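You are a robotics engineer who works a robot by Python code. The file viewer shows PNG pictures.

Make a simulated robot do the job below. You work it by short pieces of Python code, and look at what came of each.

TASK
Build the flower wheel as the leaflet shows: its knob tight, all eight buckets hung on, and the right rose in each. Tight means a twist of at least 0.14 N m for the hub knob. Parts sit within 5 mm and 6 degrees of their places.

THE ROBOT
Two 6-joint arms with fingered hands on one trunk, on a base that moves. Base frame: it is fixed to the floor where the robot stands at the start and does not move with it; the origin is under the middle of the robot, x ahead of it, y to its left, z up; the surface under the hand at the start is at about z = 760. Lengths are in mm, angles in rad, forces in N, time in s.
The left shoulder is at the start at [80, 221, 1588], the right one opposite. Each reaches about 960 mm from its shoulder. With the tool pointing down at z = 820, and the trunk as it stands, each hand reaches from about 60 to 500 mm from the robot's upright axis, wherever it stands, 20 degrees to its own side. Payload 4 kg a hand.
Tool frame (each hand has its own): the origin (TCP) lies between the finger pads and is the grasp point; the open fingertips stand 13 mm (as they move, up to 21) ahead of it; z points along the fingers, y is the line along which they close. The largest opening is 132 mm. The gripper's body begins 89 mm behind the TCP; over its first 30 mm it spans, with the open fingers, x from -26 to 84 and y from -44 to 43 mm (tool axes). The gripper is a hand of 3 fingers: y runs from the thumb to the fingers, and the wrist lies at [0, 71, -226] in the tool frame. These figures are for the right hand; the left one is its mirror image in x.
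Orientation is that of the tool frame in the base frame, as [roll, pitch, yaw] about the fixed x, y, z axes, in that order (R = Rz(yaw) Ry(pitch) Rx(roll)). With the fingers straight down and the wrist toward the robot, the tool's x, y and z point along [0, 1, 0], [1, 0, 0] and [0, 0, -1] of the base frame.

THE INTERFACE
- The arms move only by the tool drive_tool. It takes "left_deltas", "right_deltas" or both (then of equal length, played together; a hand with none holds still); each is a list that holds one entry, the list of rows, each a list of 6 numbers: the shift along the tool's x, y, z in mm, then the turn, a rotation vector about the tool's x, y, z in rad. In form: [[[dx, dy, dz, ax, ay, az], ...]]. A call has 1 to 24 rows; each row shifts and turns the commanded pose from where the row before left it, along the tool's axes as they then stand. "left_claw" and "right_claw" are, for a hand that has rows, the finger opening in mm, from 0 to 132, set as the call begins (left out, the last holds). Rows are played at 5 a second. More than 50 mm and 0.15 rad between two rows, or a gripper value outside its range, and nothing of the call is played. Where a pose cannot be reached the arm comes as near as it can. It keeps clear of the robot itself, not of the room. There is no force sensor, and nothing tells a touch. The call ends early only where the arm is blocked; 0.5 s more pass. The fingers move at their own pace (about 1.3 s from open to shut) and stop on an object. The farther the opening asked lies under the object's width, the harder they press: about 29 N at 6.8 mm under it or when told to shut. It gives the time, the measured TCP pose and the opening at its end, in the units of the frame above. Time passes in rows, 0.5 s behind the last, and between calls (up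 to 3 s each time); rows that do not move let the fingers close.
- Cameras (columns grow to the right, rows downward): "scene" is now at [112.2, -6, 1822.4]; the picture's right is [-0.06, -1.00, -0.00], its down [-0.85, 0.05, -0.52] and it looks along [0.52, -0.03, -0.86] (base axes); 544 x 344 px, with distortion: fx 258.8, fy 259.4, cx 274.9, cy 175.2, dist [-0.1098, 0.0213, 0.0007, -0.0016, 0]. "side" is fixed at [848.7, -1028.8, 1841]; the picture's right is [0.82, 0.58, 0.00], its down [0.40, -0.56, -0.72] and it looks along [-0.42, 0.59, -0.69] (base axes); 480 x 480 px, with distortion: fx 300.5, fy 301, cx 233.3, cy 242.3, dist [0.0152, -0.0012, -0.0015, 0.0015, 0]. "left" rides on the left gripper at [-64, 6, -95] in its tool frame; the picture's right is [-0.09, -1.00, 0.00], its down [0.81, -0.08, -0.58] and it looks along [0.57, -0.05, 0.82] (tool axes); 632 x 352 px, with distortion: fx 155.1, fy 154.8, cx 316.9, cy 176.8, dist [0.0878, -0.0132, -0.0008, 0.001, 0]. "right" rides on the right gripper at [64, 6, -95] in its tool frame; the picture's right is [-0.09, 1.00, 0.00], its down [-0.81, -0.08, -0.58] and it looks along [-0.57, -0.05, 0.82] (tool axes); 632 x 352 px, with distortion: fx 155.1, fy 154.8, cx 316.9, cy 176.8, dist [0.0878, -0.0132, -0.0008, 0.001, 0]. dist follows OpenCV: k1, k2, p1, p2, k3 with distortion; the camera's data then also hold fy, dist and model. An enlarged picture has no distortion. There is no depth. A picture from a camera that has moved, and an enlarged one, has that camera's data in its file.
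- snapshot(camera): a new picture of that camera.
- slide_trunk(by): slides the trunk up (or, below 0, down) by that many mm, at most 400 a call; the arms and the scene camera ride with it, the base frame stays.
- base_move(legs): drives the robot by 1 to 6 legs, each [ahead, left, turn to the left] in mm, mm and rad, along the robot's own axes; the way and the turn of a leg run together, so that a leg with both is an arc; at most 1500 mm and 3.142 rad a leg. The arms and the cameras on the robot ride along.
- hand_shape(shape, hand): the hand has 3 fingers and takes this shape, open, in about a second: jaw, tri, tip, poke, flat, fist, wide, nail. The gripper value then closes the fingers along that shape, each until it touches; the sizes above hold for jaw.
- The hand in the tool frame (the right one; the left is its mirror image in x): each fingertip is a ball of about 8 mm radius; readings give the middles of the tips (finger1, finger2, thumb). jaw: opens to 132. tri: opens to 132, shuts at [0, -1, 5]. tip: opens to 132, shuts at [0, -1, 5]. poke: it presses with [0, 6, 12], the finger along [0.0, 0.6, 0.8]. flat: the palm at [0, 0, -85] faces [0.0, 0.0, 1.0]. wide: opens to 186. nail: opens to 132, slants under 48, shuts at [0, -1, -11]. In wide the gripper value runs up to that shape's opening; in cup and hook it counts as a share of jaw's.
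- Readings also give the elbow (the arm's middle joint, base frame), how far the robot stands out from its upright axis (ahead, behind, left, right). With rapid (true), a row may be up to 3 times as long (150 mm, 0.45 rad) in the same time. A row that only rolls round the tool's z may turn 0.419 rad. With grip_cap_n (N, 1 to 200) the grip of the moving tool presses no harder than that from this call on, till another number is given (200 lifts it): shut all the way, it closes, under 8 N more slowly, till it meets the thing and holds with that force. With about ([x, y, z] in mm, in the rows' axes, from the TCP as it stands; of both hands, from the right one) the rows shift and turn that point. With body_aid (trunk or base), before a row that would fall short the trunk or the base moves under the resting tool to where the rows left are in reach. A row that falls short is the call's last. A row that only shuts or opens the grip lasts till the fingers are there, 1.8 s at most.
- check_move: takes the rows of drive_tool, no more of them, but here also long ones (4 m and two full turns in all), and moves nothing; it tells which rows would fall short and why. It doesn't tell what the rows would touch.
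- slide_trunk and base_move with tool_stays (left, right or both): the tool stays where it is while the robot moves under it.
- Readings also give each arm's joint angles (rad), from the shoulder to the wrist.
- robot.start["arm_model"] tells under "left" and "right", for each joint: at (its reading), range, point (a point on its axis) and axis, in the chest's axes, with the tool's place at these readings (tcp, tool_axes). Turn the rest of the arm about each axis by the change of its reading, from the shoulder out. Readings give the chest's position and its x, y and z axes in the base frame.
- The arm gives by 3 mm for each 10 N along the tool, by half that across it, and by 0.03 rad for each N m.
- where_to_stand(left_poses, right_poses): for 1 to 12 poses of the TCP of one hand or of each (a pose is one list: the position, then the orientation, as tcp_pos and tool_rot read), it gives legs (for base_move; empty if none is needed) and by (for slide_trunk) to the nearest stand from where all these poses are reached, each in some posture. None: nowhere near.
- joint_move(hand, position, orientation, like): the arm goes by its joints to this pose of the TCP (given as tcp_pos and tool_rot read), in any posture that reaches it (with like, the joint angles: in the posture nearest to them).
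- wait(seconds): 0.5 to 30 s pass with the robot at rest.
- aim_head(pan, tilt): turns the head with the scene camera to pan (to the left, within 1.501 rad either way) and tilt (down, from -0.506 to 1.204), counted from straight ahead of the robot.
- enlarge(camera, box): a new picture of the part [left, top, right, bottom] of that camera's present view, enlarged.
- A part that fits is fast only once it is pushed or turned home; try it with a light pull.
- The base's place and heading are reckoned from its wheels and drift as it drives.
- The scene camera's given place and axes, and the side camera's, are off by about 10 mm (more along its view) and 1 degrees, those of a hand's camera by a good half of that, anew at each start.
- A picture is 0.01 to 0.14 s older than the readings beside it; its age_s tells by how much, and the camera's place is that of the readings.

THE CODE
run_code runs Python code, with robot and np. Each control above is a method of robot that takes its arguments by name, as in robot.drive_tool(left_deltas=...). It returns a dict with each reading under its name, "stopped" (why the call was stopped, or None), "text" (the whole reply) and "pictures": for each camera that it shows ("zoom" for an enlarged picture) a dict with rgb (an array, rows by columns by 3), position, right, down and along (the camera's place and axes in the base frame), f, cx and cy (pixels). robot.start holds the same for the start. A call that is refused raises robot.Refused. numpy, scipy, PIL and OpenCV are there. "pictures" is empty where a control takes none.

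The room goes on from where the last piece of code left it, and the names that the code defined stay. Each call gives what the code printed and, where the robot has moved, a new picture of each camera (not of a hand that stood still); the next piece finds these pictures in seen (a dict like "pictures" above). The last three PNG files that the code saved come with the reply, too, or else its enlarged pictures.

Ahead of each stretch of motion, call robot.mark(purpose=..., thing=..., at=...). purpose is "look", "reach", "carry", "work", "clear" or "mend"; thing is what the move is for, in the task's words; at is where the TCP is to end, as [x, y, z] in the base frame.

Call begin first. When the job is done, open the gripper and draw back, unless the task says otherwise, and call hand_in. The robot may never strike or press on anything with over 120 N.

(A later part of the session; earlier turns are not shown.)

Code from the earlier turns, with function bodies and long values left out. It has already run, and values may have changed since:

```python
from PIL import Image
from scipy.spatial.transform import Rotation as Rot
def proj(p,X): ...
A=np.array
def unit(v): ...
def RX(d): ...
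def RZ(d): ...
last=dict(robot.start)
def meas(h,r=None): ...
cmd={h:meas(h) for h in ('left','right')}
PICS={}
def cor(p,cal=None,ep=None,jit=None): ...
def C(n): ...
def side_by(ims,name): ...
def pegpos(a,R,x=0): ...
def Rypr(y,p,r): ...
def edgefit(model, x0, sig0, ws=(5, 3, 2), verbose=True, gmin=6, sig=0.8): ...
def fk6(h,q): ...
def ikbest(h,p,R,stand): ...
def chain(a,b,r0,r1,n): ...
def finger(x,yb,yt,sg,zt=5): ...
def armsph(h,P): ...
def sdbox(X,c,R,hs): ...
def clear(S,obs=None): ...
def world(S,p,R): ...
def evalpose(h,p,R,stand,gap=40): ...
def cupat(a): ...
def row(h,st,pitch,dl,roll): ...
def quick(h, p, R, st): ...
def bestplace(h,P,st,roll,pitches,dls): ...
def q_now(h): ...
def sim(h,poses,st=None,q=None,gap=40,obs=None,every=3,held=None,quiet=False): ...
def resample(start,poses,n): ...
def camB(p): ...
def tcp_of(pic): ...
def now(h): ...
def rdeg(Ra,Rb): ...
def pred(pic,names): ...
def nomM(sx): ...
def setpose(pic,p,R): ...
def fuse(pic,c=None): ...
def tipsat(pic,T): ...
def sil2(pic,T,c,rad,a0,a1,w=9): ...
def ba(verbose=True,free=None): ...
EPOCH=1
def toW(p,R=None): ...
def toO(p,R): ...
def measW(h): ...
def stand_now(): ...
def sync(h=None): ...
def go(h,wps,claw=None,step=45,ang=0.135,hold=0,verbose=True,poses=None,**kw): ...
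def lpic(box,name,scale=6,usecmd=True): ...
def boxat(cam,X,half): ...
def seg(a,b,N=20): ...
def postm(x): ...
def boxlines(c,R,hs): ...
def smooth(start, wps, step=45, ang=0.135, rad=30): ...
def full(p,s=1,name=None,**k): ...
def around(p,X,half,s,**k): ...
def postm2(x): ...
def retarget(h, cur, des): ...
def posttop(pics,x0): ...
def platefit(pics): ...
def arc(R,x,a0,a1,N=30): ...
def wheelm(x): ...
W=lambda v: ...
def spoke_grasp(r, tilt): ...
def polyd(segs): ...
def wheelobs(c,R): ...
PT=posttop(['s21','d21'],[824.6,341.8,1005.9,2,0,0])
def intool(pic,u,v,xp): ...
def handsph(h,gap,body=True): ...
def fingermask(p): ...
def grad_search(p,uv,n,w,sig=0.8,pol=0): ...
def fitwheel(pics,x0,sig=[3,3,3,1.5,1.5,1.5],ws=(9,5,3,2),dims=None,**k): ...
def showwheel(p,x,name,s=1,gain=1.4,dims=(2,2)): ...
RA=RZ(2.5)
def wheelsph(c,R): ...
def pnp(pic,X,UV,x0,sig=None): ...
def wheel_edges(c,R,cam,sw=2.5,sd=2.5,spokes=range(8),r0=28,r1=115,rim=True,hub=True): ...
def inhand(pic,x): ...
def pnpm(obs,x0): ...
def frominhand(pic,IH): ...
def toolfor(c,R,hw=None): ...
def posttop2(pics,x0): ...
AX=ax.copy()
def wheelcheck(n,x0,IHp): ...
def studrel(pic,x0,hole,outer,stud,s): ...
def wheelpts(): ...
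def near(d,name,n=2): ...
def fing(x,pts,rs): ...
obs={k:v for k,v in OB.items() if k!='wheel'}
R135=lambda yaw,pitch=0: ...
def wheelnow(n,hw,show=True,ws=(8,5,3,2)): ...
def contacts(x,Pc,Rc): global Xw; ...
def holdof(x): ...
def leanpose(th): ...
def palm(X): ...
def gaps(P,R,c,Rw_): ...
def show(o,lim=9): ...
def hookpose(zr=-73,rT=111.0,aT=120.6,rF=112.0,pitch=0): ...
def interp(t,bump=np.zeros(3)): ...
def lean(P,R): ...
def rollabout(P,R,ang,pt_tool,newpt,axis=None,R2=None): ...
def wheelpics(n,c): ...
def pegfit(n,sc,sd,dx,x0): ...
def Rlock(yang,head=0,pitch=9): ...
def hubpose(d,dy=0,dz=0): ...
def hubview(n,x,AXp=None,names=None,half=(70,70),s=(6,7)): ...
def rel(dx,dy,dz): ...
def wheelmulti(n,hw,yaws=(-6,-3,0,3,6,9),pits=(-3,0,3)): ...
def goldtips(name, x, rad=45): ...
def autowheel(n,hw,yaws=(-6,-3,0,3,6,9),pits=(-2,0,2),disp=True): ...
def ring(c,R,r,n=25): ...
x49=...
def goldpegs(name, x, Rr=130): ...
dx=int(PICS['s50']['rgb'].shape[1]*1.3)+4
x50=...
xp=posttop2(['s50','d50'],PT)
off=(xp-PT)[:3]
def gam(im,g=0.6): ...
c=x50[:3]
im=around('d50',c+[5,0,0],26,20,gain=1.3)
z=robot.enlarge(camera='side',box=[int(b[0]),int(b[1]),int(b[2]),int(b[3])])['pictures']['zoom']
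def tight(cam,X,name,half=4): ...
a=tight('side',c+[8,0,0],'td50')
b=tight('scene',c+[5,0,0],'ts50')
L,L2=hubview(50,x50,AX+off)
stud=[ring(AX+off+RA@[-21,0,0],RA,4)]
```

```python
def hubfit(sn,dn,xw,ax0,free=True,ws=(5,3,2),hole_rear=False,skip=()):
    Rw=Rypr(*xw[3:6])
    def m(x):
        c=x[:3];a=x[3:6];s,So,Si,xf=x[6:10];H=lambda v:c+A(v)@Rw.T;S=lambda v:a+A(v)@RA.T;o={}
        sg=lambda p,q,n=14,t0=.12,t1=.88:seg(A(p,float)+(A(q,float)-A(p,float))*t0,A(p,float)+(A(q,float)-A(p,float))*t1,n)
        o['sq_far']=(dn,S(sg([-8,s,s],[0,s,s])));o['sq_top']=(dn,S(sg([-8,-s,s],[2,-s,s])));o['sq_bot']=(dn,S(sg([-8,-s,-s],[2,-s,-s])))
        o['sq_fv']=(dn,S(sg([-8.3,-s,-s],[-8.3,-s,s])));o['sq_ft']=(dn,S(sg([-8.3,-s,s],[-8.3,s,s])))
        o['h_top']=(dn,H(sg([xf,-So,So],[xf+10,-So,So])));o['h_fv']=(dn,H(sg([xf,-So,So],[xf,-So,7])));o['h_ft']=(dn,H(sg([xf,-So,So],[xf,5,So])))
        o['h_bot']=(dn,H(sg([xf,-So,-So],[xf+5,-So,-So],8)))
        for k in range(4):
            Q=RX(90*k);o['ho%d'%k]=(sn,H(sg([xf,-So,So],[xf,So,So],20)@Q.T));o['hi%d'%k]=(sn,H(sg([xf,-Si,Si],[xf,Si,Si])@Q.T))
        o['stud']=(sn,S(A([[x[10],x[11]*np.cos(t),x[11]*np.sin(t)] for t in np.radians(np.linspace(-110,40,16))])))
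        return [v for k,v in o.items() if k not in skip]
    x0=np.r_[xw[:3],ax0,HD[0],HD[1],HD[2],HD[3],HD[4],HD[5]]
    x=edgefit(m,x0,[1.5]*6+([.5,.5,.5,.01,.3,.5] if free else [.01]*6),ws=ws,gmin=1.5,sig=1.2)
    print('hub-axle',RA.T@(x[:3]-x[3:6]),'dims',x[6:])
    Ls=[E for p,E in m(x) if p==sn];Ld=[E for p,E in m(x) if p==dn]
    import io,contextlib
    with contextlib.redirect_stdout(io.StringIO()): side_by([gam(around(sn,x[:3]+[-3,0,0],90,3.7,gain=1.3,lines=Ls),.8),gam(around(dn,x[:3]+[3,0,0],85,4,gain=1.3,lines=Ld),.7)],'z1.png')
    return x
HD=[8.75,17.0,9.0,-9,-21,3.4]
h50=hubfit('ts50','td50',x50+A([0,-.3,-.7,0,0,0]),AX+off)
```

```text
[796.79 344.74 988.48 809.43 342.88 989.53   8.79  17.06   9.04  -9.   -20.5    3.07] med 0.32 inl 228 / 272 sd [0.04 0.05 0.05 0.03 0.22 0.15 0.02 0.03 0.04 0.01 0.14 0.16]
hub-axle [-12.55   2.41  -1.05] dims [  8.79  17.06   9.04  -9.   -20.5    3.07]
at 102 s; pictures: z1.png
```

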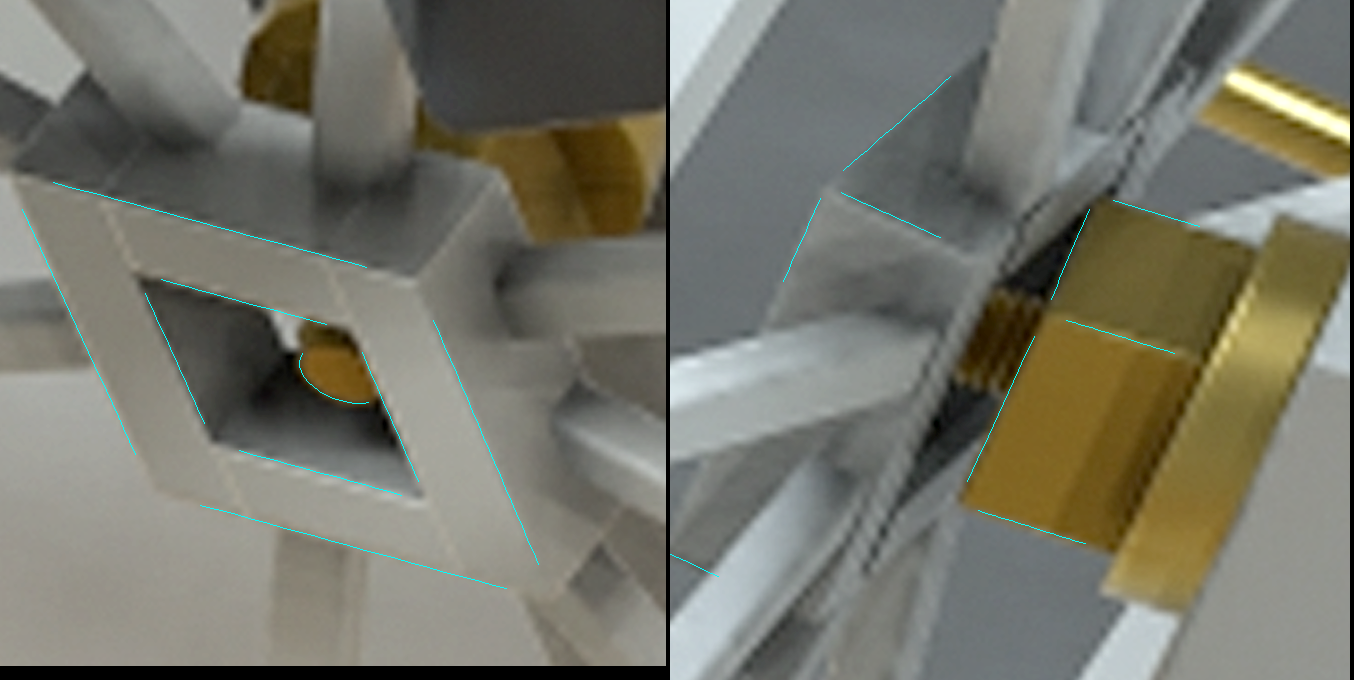

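```python
import io,contextlib
HD=list(h50[6:])
def closefit(n,hw,yaws=(0,),ax0=None):
    with contextlib.redirect_stdout(io.StringIO()): x,h2=autowheel(n,hw,yaws=yaws,pits=(0,),disp=False)
    c=x[:3];tight('side',c+[8,0,0],'td%d'%n);tight('scene',c+[5,0,0],'ts%d'%n)
    print('wheel rel',RA.T@(c-AX),'ypr',x[3:],'hold',h2[0])
    h=hubfit('ts%d'%n,'td%d'%n,x+A([.4,0,-.6,0,0,0]),h50[3:6] if ax0 is None else ax0,free=False,ws=(6,3,2))
    side_by([showwheel('s%d'%n,x,None,1.,1.3,(2.5,2.5)),showwheel('d%d'%n,x,None,1.2,1.4,(2.5,2.5))],'z2.png')
    return x,h2,h
P0,R0=cmd['left'];hw50=(R0.T@(x50[:3]-[.8,1.2,-.3]-P0),R0.T@Rypr(*x50[3:6]))
cur=(x50[:3],Rypr(*x50[3:6]))
Pb,Rb=retarget('left',cur,(x50[:3]+RA@A([-0.8,-0.9,1.05]),Rypr(x50[3]+2,x50[4],-0.3)))
ps=smooth(cmd['left'],[(Pb,Rb)],step=2,ang=0.015,rad=1)
robot.mark(purpose='work',thing='wheel',at=[float(x) for x in Pb])
r=go('left',None,poses=ps,hold=0)
x51,hw51,h51=closefit(51,hw50)
```

```text
left cmd [ 884.37  370.05 1063.21] err [ 1.23 -0.78 -1.11] rot err [ 0.12 -0.4  -0.37] gap 0.1 t 102.5 chest z 1462.4
wheel rel [-14.51   1.65   1.54] ypr [-7.75  0.    0.02] hold [-44.64 -68.86 -85.77]
[793.43 341.87 993.24 808.63 342.8  989.55   8.8   17.01   9.04  -9.   -20.5    3.07] med 0.22 inl 222 / 272 sd [0.06 0.05 0.07 0.03 0.06 0.05 0.01 0.03 0.01 0.01 0.01 0.01]
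hub-axle [-15.23  -0.26   3.69] dims [  8.8   17.01   9.04  -9.   -20.5    3.07]
at 103 s; pictures: scene, left, side, z1.png, z2.png
```

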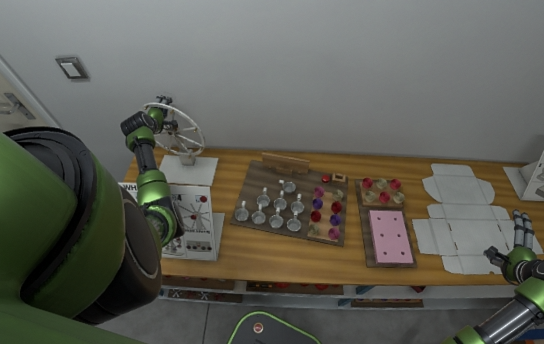

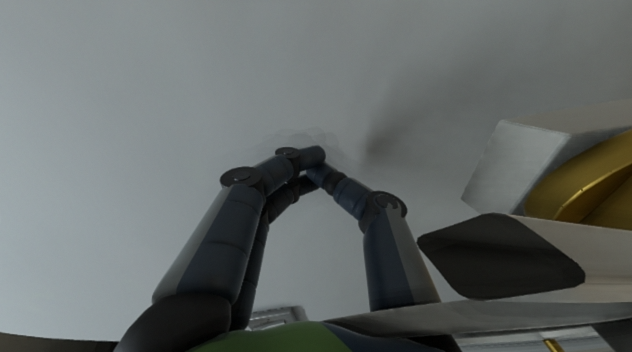

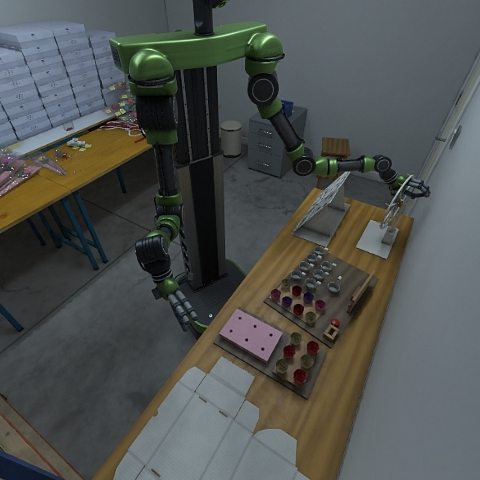

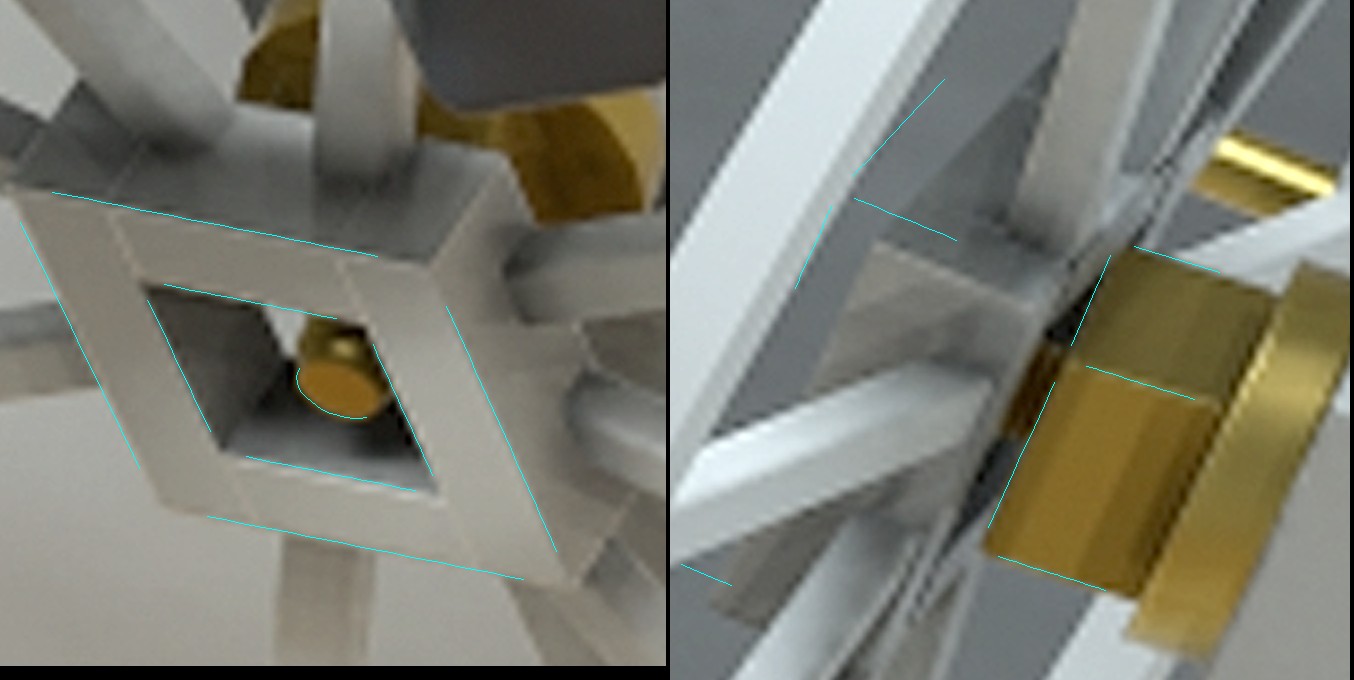

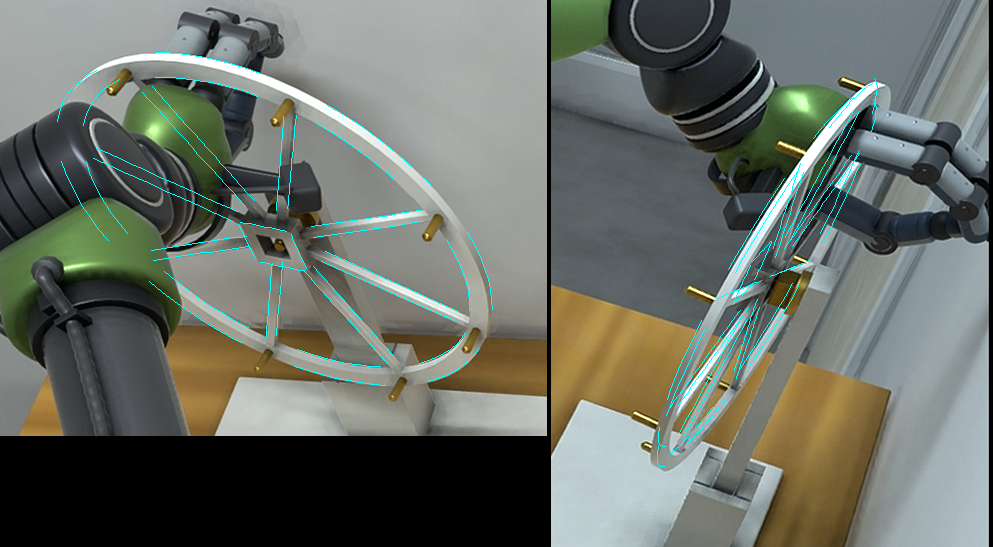

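```python
def refit(n,x,ax0=None,ds=(-2,0,2,4),ya=(0,)):
    names=['s%d'%n,'d%d'%n];ray=unit(x[:3]-C(names[0])['position']);cams={p:C(p)['position'] for p in names}
    def score(x):
        s=0
        for p in names:
            for E in wheel_edges(A(x[:3]),Rypr(*x[3:6]),cams[p],2.5,2.5):
                uv=proj(C(p),E);t=np.gradient(uv,axis=0);t/=np.linalg.norm(t,axis=1)[:,None]+1e-12;nn=np.stack([t[:,1],-t[:,0]],1)
                q,g=grad_search(PICS[p],uv,nn,2,0.8,0);s+=((g>4)&(np.abs(((q-uv)*nn).sum(1))<.7)).sum()
        return int(s)
    res=[]
    with contextlib.redirect_stdout(io.StringIO()):
        for d in ds:
            for y in ya:
                x1=fitwheel(names,x+np.r_[ray*d,y,0,0],dims=(2.5,2.5),ws=(3,2));res.append((score(x1),x1))
    res.sort(key=lambda t:-t[0]);x=res[0][1];print([s for s,_ in res],'wheel rel',RA.T@(x[:3]-AX),'ypr',x[3:])
    h=hubfit('ts%d'%n,'td%d'%n,x+A([.4,0,-.6,0,0,0]),h50[3:6] if ax0 is None else ax0,free=False,ws=(5,3,2))
    side_by([showwheel(names[0],x,None,1.,1.3,(2.5,2.5)),showwheel(names[1],x,None,1.2,1.4,(2.5,2.5))],'z2.png')
    Pc,Rc=cmd['left'];h2=(Rc.T@(x[:3]-[.8,1.2,-.3]-Pc),Rc.T@Rypr(*x[3:6]));print('hold',h2[0])
    return x,h2,h
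x51,hw51,h51=refit(51,x51,ds=(2,3.5,5))
```

```text
[431, 431, 364] wheel rel [-11.92   3.06  -1.3 ] ypr [-7.88  0.3  -0.15]
[796.95 344.35 989.12 808.63 342.8  989.55   8.8   17.06   9.04  -9.   -20.5    3.07] med 0.34 inl 241 / 272 sd [0.03 0.04 0.04 0.03 0.06 0.05 0.01 0.01 0.01 0.01 0.01 0.01]
hub-axle [-11.6    2.05  -0.43] dims [  8.8   17.06   9.04  -9.   -20.5    3.07]
hold [-43.76 -71.77 -83.04]
at 103 s; pictures: z1.png, z2.png
```

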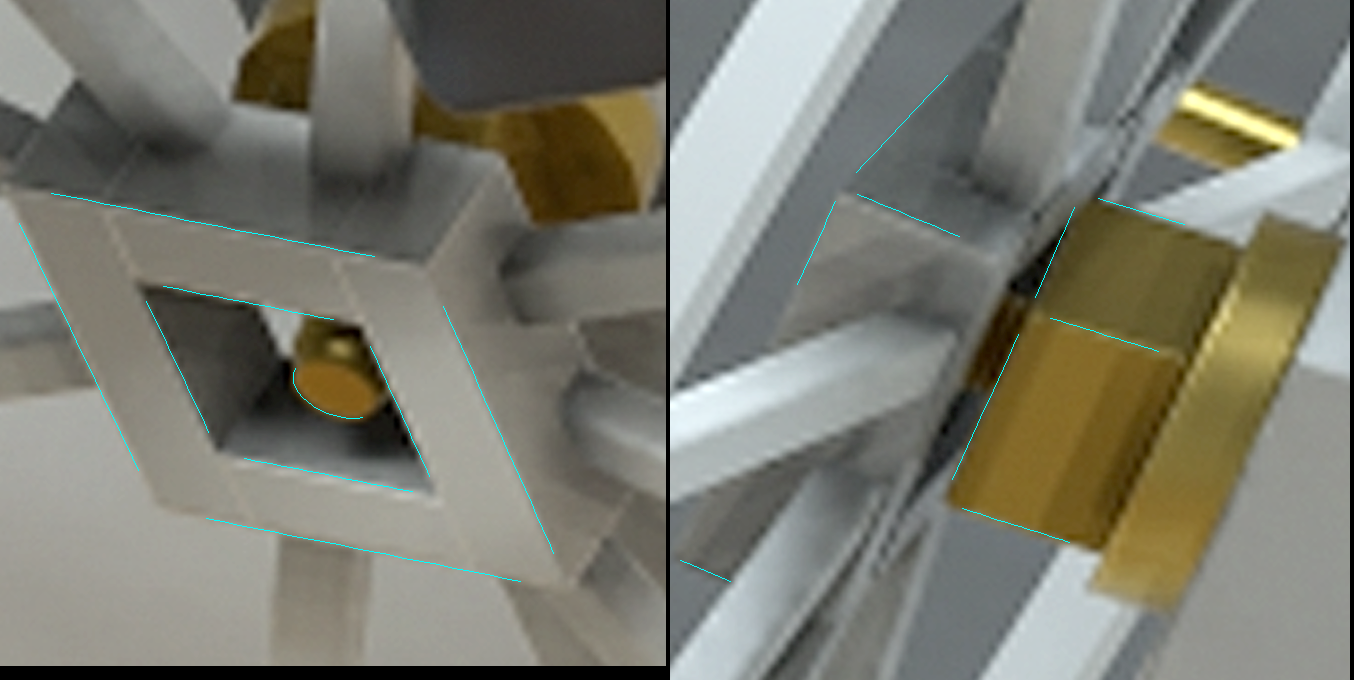

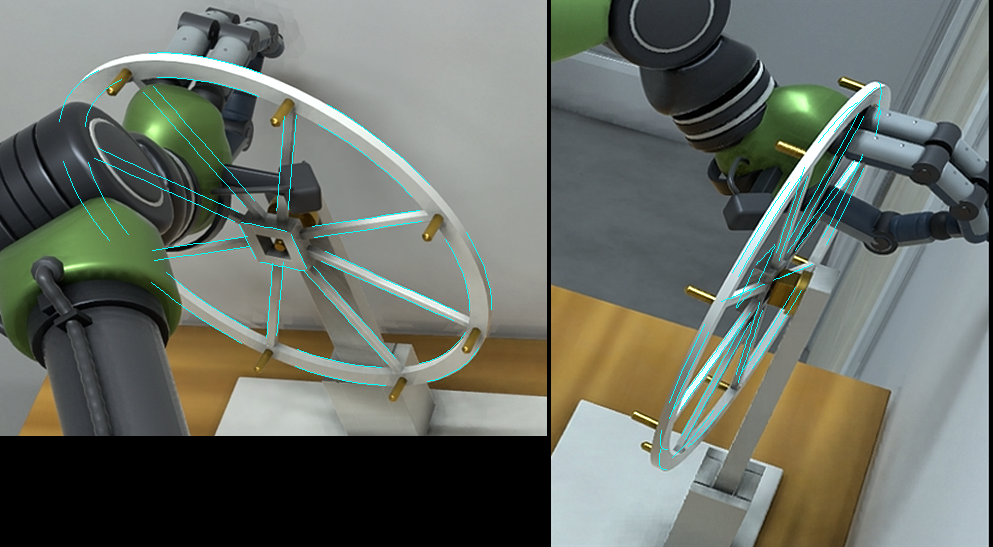

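```python
def closefit(n,hw,ds=(-1.5,0,1.5),ya=(-2,0)):
    c,R=wheelmulti(n,hw);x=np.r_[c,Rot.from_matrix(R).as_euler('ZYX',degrees=True)]
    tight('side',h50[3:6]+[-4,0,0],'td%d'%n);tight('scene',h50[3:6]+[-7,0,0],'ts%d'%n)
    names=['s%d'%n,'d%d'%n];cams={p:C(p)['position'] for p in names};piv=c+R@pegpos(106,115)
    def score(x):
        s=0
        for p in names:
            for E in wheel_edges(A(x[:3]),Rypr(*x[3:6]),cams[p],2.5,2.5):
                uv=proj(C(p),E);t=np.gradient(uv,axis=0);t/=np.linalg.norm(t,axis=1)[:,None]+1e-12;nn=np.stack([t[:,1],-t[:,0]],1)
                q,g=grad_search(PICS[p],uv,nn,2,0.8,0);s+=((g>4)&(np.abs(((q-uv)*nn).sum(1))<.7)).sum()
        return int(s)
    res=[]
    with contextlib.redirect_stdout(io.StringIO()):
        for y in ya:
            D=RZ(y);x1=fitwheel(names,np.r_[piv+D@(c-piv),Rot.from_matrix(D@R).as_euler('ZYX',degrees=True)],dims=(2.5,2.5),ws=(4,2));res.append((score(x1),x1))
    res.sort(key=lambda t:-t[0]);print([s for s,_ in res])
    return refit(n,res[0][1],ds=ds)
P0,R0=cmd['left']
ps=[rel(0,-0.2,0.2),rel(0,-0.4,0.4),rel(0.6,-0.4,0.4),rel(1.2,-0.4,0.4)]
robot.mark(purpose='work',thing='wheel',at=[float(x) for x in ps[-1][0]])
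r=go('left',None,poses=ps,hold=0)
x52,hw52,h52=closefit(52,hw51,ds=(0,2.5),ya=(-2,0,2,4))
```

```text
left cmd [ 885.58  369.7  1063.61] err [ 0.11 -0.34 -1.61] rot err [ 0.13 -0.4  -0.26] gap 0.1 t 103.4 chest z 1462.4
[430, 402, 203, 201]
[434, 359] wheel rel [-11.86   3.1   -1.19] ypr [-8.04  0.3  -0.13]
[796.97 344.41 989.12 808.71 342.72 989.58   8.8   17.07   9.04  -9.   -20.5    3.07] med 0.34 inl 235 / 272 sd [0.03 0.04 0.05 0.03 0.07 0.05 0.01 0.01 0.01 0.01 0.01 0.01]
hub-axle [-11.65   2.19  -0.46] dims [  8.8   17.07   9.04  -9.   -20.5    3.07]
hold [-43.46 -72.23 -84.17]
at 103 s; pictures: scene, side, z1.png, z2.png
```

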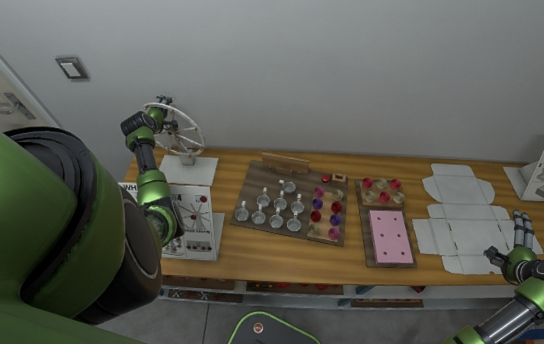

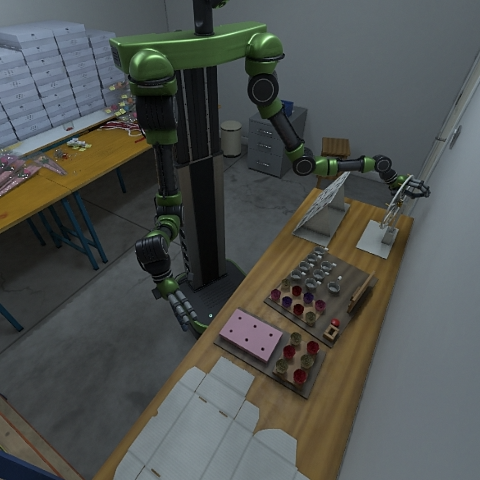

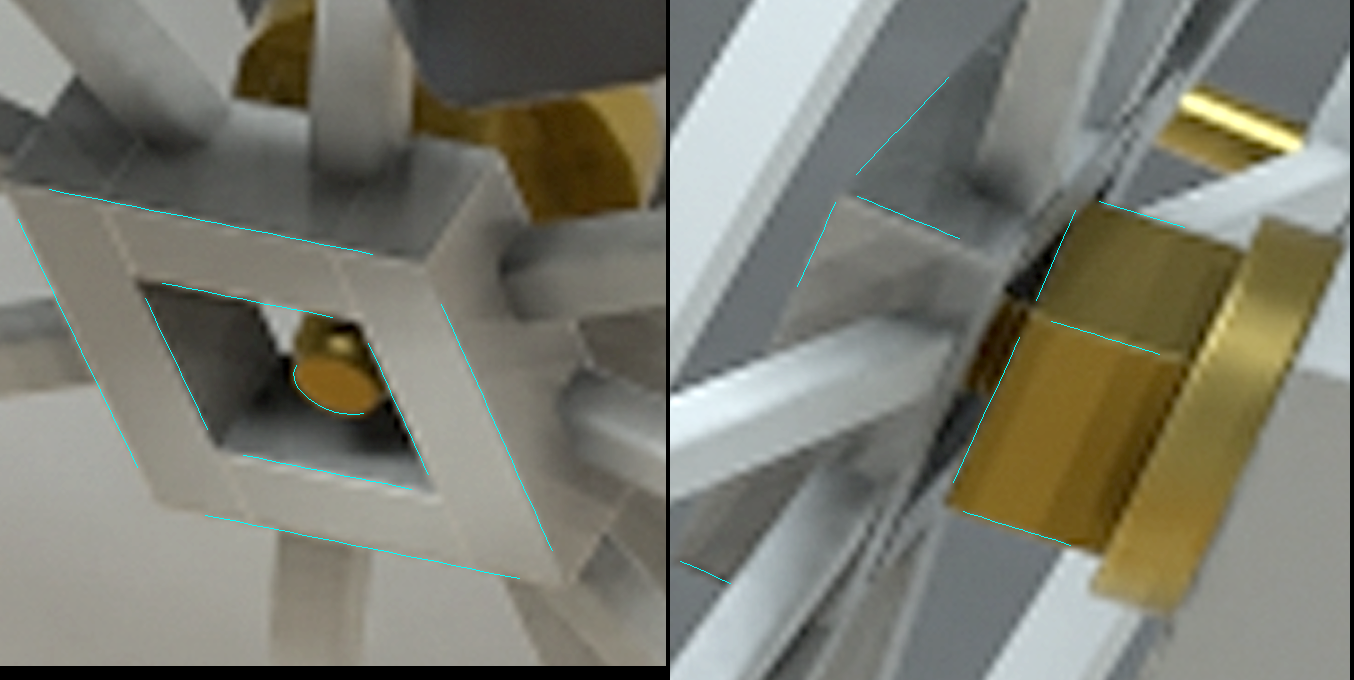

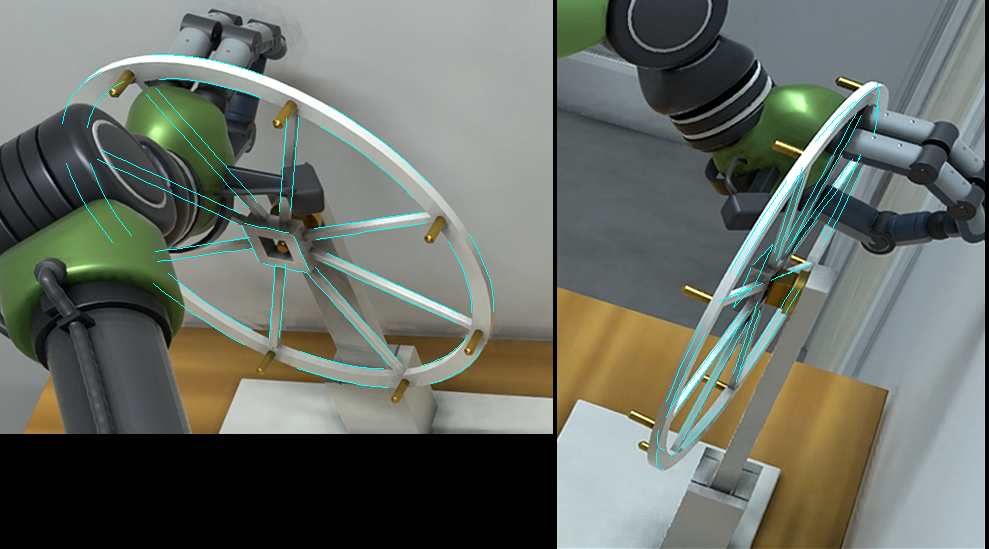

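```python
P0,R0=cmd['left'];m0=measW('left')[0]
ps=[rel(0.2,-0.2,0.25),rel(0.5,-0.4,0.45),rel(0.9,-0.4,0.45),rel(1.3,-0.4,0.45)]
robot.mark(purpose='work',thing='wheel',at=[float(x) for x in ps[-1][0]])
r=go('left',None,poses=ps,hold=0);print('moved',measW('left')[0]-m0)
x53,hw53,h53=closefit(53,hw52,ds=(0,2.5),ya=(-2,0,2,4))
```

```text
left cmd [ 886.9   369.36 1064.06] err [ 2.7  -0.21 -1.26] rot err [ 0.18 -0.35 -0.3 ] gap 0.1 t 104.5 chest z 1462.4
moved [ 3.9  -0.22  0.8 ]
[451, 443, 217, 206]
[448, 445] wheel rel [-11.01   1.52  -0.73] ypr [-9.42  0.44 -0.24]
[797.98 342.94 989.5  809.8  342.43 989.81   8.79  17.07   9.04  -9.   -20.5    3.07] med 0.41 inl 239 / 272 sd [0.04 0.04 0.05 0.04 0.07 0.06 0.01 0.01 0.01 0.01 0.01 0.01]
hub-axle [-11.78   1.03  -0.31] dims [  8.79  17.07   9.04  -9.   -20.5    3.07]
hold [-44.63 -71.98 -84.57]
at 105 s; pictures: scene, side, z1.png, z2.png
```

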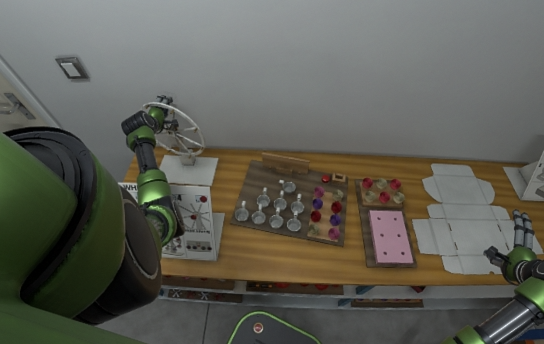

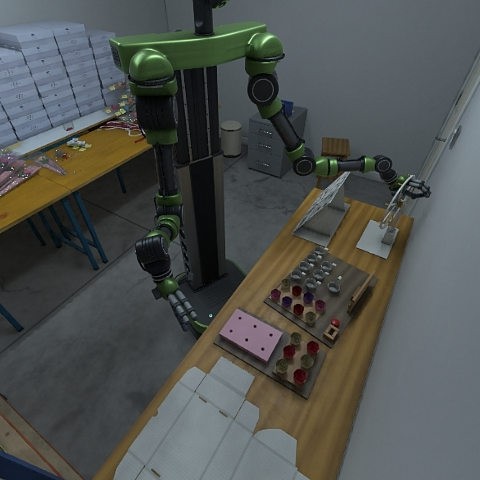

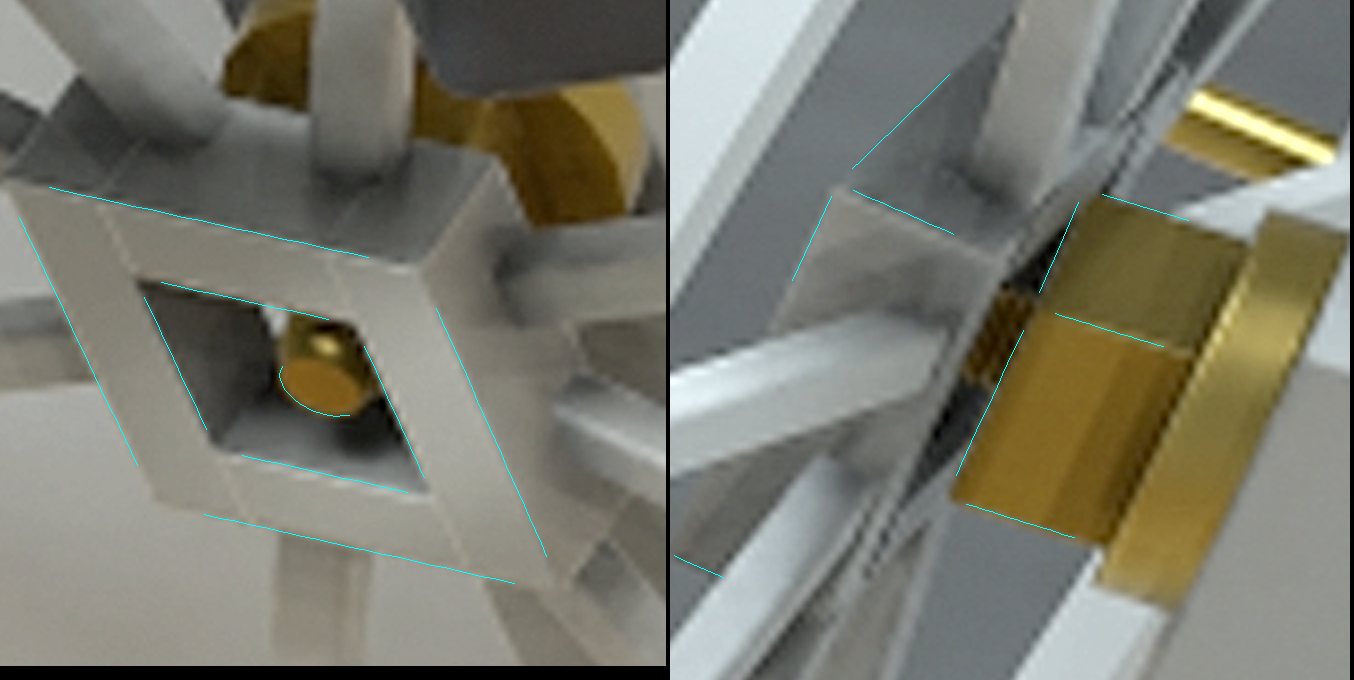

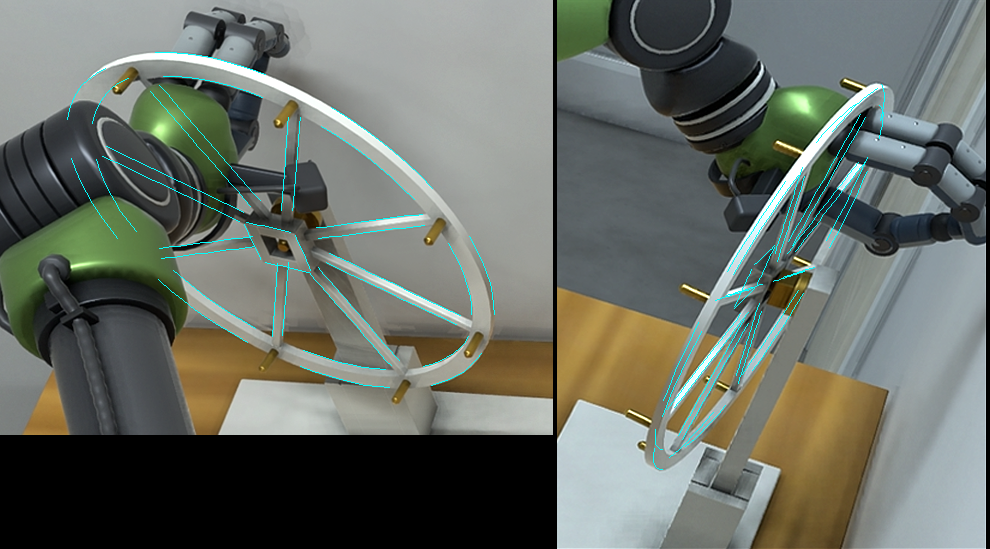

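```python
P0,R0=cmd['left'];m0=measW('left')[0]
ps=[rel(0.4,0,0.15),rel(0.9,0,0.3),rel(1.4,0,0.35),rel(1.8,0,0.35)]
robot.mark(purpose='work',thing='wheel',at=[float(x) for x in ps[-1][0]])
r=go('left',None,poses=ps,hold=0);print('moved',measW('left')[0]-m0)
x54,hw54,h54=closefit(54,hw53,ds=(0,2.5),ya=(-4,-2,0,2,4))
```

```text
left cmd [ 888.7   369.44 1064.41] err [ 1.81  1.6  -1.21] rot err [ 0.24 -0.35 -0.19] gap 0.1 t 105.4 chest z 1462.4
moved [0.91 1.9  0.4 ]
[429, 388, 271, 176, 164]
[435, 396] wheel rel [-10.69   1.78  -0.04] ypr [-11.75   0.24  -0.3 ]
[798.22 343.28 990.25 809.79 342.37 989.88   8.79  17.06   9.04  -9.   -20.5    3.07] med 0.43 inl 229 / 272 sd [0.04 0.04 0.05 0.04 0.08 0.06 0.01 0.01 0.01 0.01 0.01 0.01]
hub-axle [-11.52   1.42   0.37] dims [  8.79  17.06   9.04  -9.   -20.5    3.07]
hold [-44.38 -71.79 -86.08]
at 105 s; pictures: scene, side, z1.png, z2.png
```

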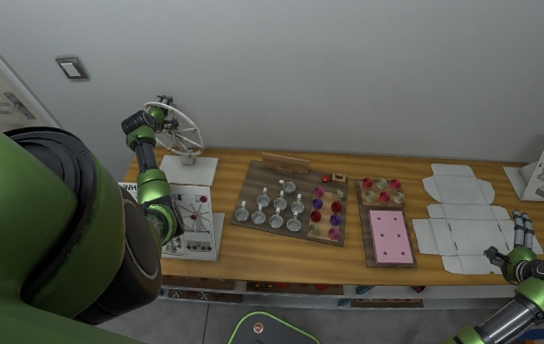

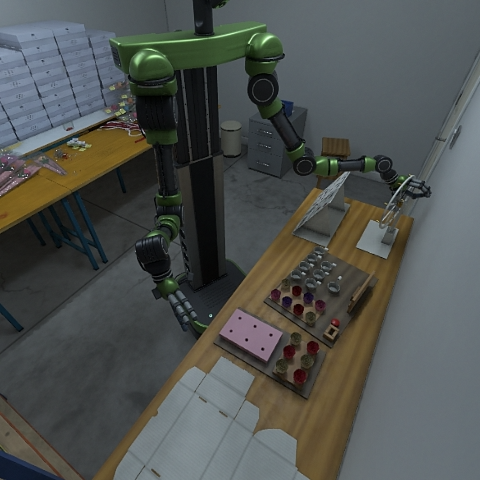

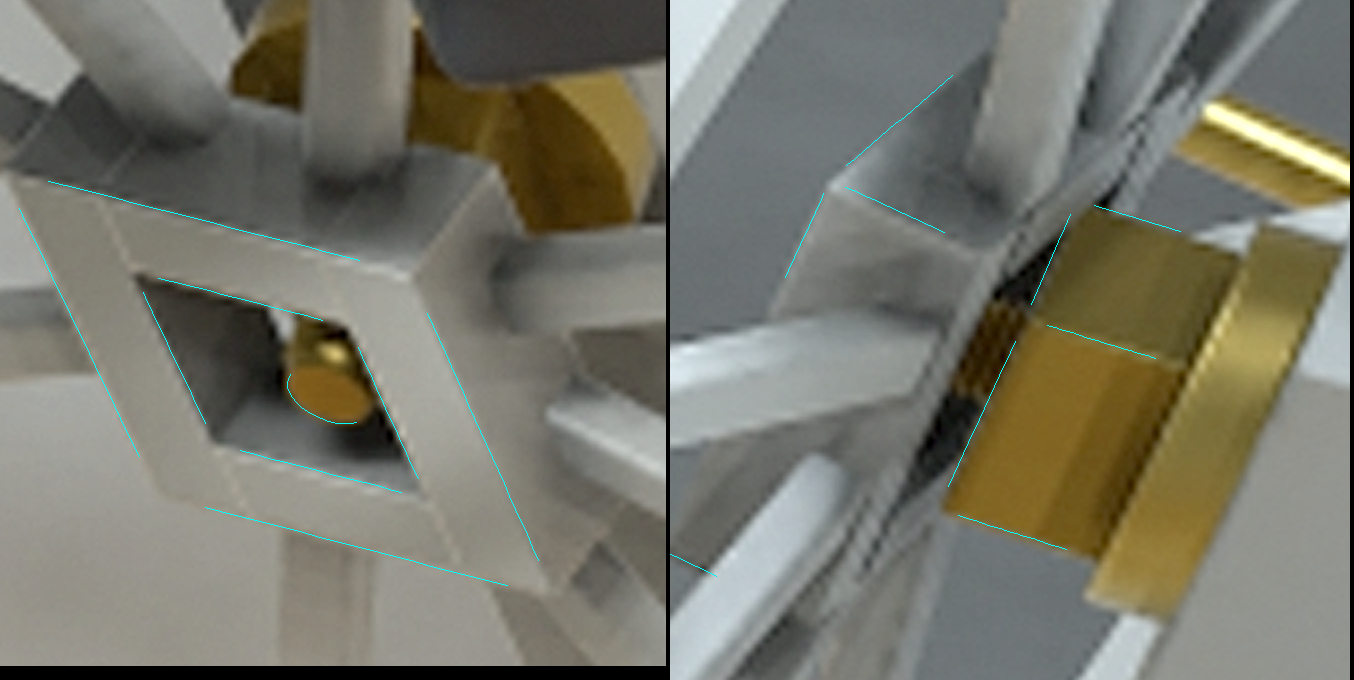

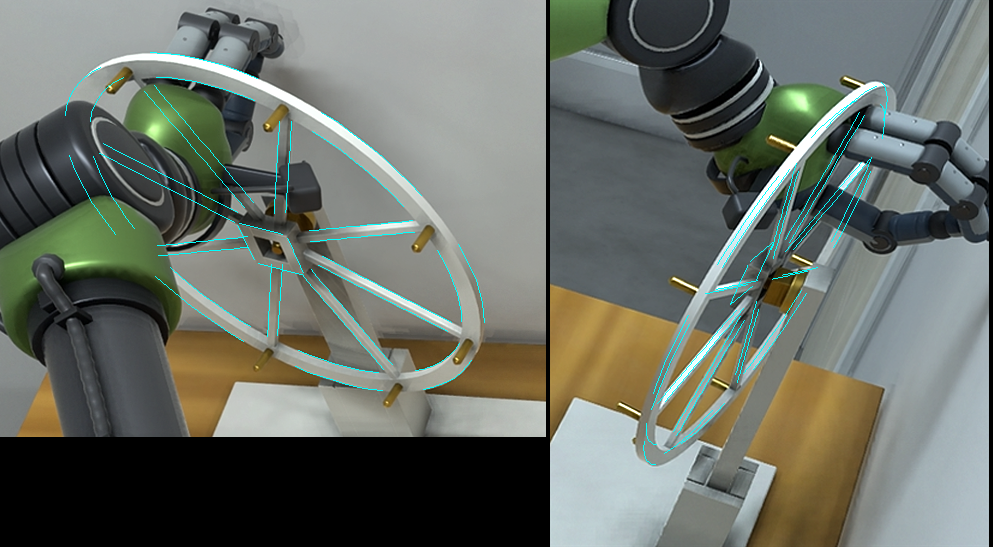

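```python
P0,R0=cmd['left'];m0=measW('left')[0]
pv=h54[3:6]+RA@A([-7.5,8.8,0])
def turned(a,d): D=RZ(a);return (pv+D@(P0-pv)+RA@A(d),D@R0)
N=12;ps=[turned(7*k/N,[1.0*k/N,-1.3*min(1,k/8),-0.35*min(1,k/2)-0.55*np.sin(2*np.pi*k/6)]) for k in range(1,N+1)]
q=sim('left',ps+[turned(16,[12,-1,0])],gap=0,obs=obs,quiet=True)
robot.mark(purpose='work',thing='wheel',at=[float(x) for x in ps[-1][0]])
r=go('left',None,poses=ps,hold=0)
x55,hw55,h55=closefit(55,hw54,ds=(0,2.5),ya=(-2,0,2,4,6))
```

```text
n 13 worst 0.0 ext 634 dq 0.26 {'leaflet': (57, 12), 'leafstand': (153, 11), 'table': (240, 1), 'wall': (10, 12), 'post': (17, 0), 'buckets': (292, 12)}
left cmd [ 886.84  378.62 1064.06] err [ 1.3  -1.07 -0.86] rot err [ 0.03 -0.12 -0.2 ] gap 0.1 t 108.4 chest z 1462.4
[410, 393, 223, 198, 180]
[414, 398] wheel rel [-9.17 -0.09  0.11] ypr [-5.76  0.4  -0.2 ]
[800.   341.52 990.22 809.55 343.   988.98   8.79  17.07   9.05  -9.   -20.5    3.07] med 0.33 inl 221 / 272 sd [0.04 0.04 0.05 0.04 0.1  0.07 0.01 0.01 0.01 0.01 0.01 0.01]
hub-axle [-9.61 -1.06  1.25] dims [  8.79  17.07   9.05  -9.   -20.5    3.07]
hold [-44.24 -71.36 -86.68]
at 108 s; pictures: scene, left, side, z1.png, z2.png
```

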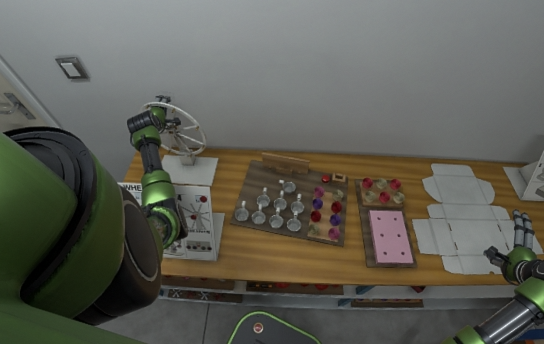

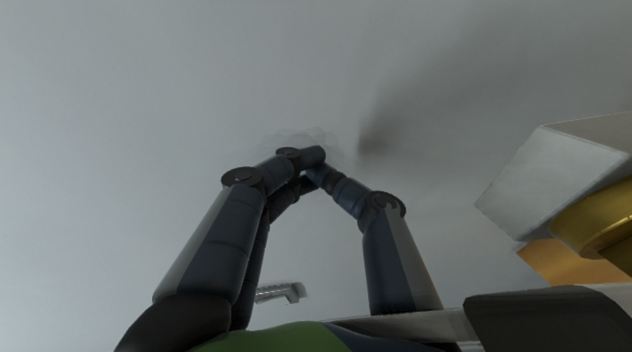

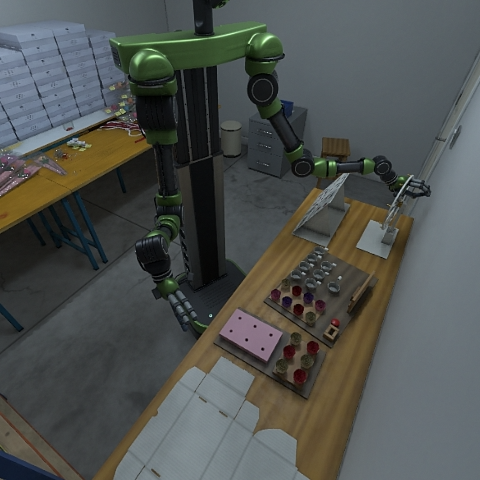

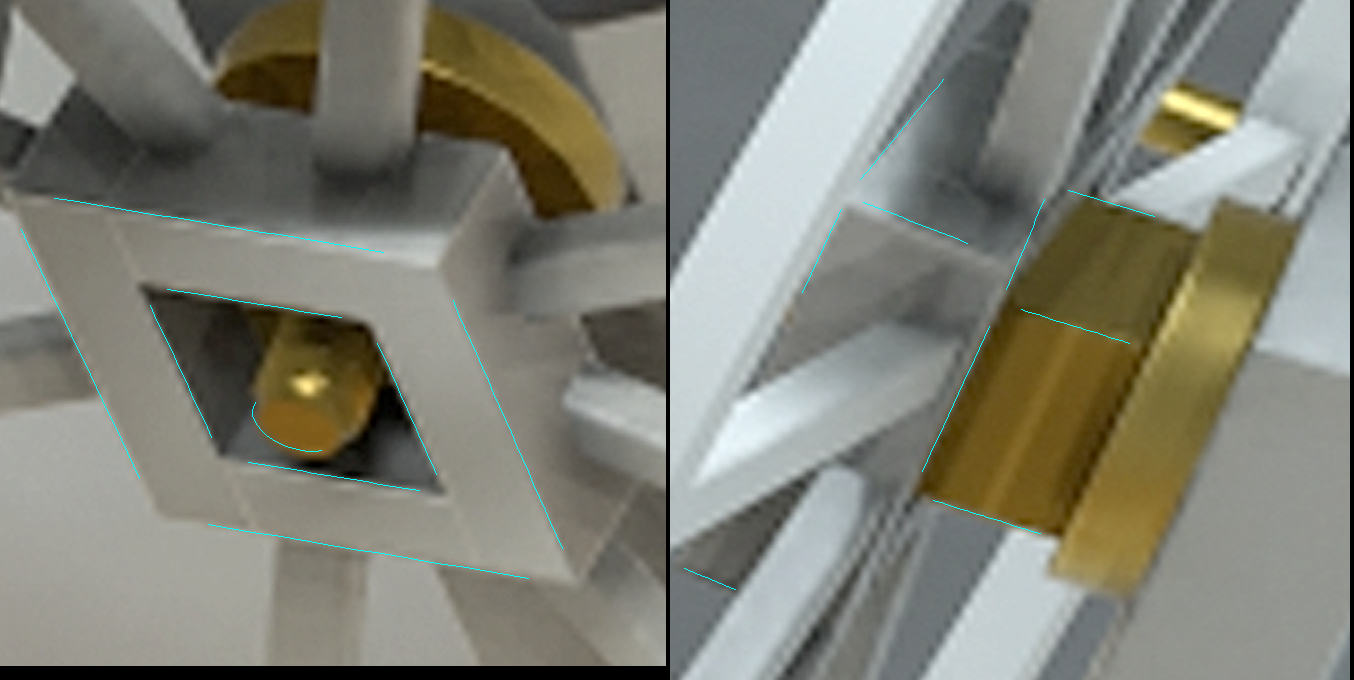

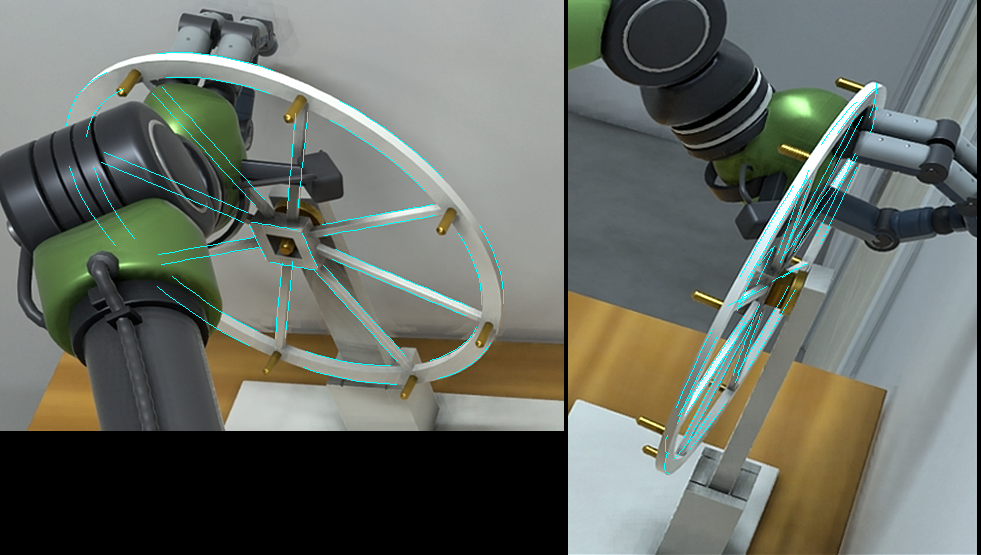

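```python
P0,R0=cmd['left'];m0=measW('left')[0]
pv=A([809.6,342.4,989.8])+RA@A([-6,6,0])
N=12;ps=[turned(8.3*min(1,k/9),[2.5*k/N,0.3*min(1,k/8),-0.15*min(1,k/2)-0.55*np.sin(2*np.pi*k/6)]) for k in range(1,N+1)]
q=sim('left',ps+[turned(8.3,[10,0,0])],gap=0,obs=obs,quiet=True)
robot.mark(purpose='work',thing='wheel',at=[float(x) for x in ps[-1][0]])
r=go('left',None,poses=ps,hold=0)
x56,hw56,h56=closefit(56,hw55,ds=(0,2.5),ya=(-4,-2,0,2,4))
```

```text
n 13 worst 0.0 ext 631 dq 0.03 {'leaflet': (56, 7), 'leafstand': (151, 6), 'table': (240, 0), 'wall': (11, 12), 'post': (19, 0), 'buckets': (291, 8)}
left cmd [ 884.05  390.76 1063.91] err [ 3.56  0.09 -1.41] rot err [ 0.14 -0.26 -0.35] gap 0.1 t 111.2 chest z 1462.4
[393, 386, 218, 181, 173]
[398, 381] wheel rel [-5.3  -0.3  -0.02] ypr [ 1.53  0.34 -0.4 ]
[803.77 341.29 990.44 808.73 343.2  988.87   8.79  17.05   9.05  -9.   -20.5    3.07] med 0.22 inl 195 / 272 sd [0.03 0.03 0.04 0.04 0.1  0.09 0.01 0.03 0.02 0.01 0.01 0.01]
hub-axle [-5.03 -1.69  1.57] dims [  8.79  17.05   9.05  -9.   -20.5    3.07]
hold [-44.15 -71.34 -86.45]
at 111 s; pictures: scene, left, side, z1.png, z2.png
```

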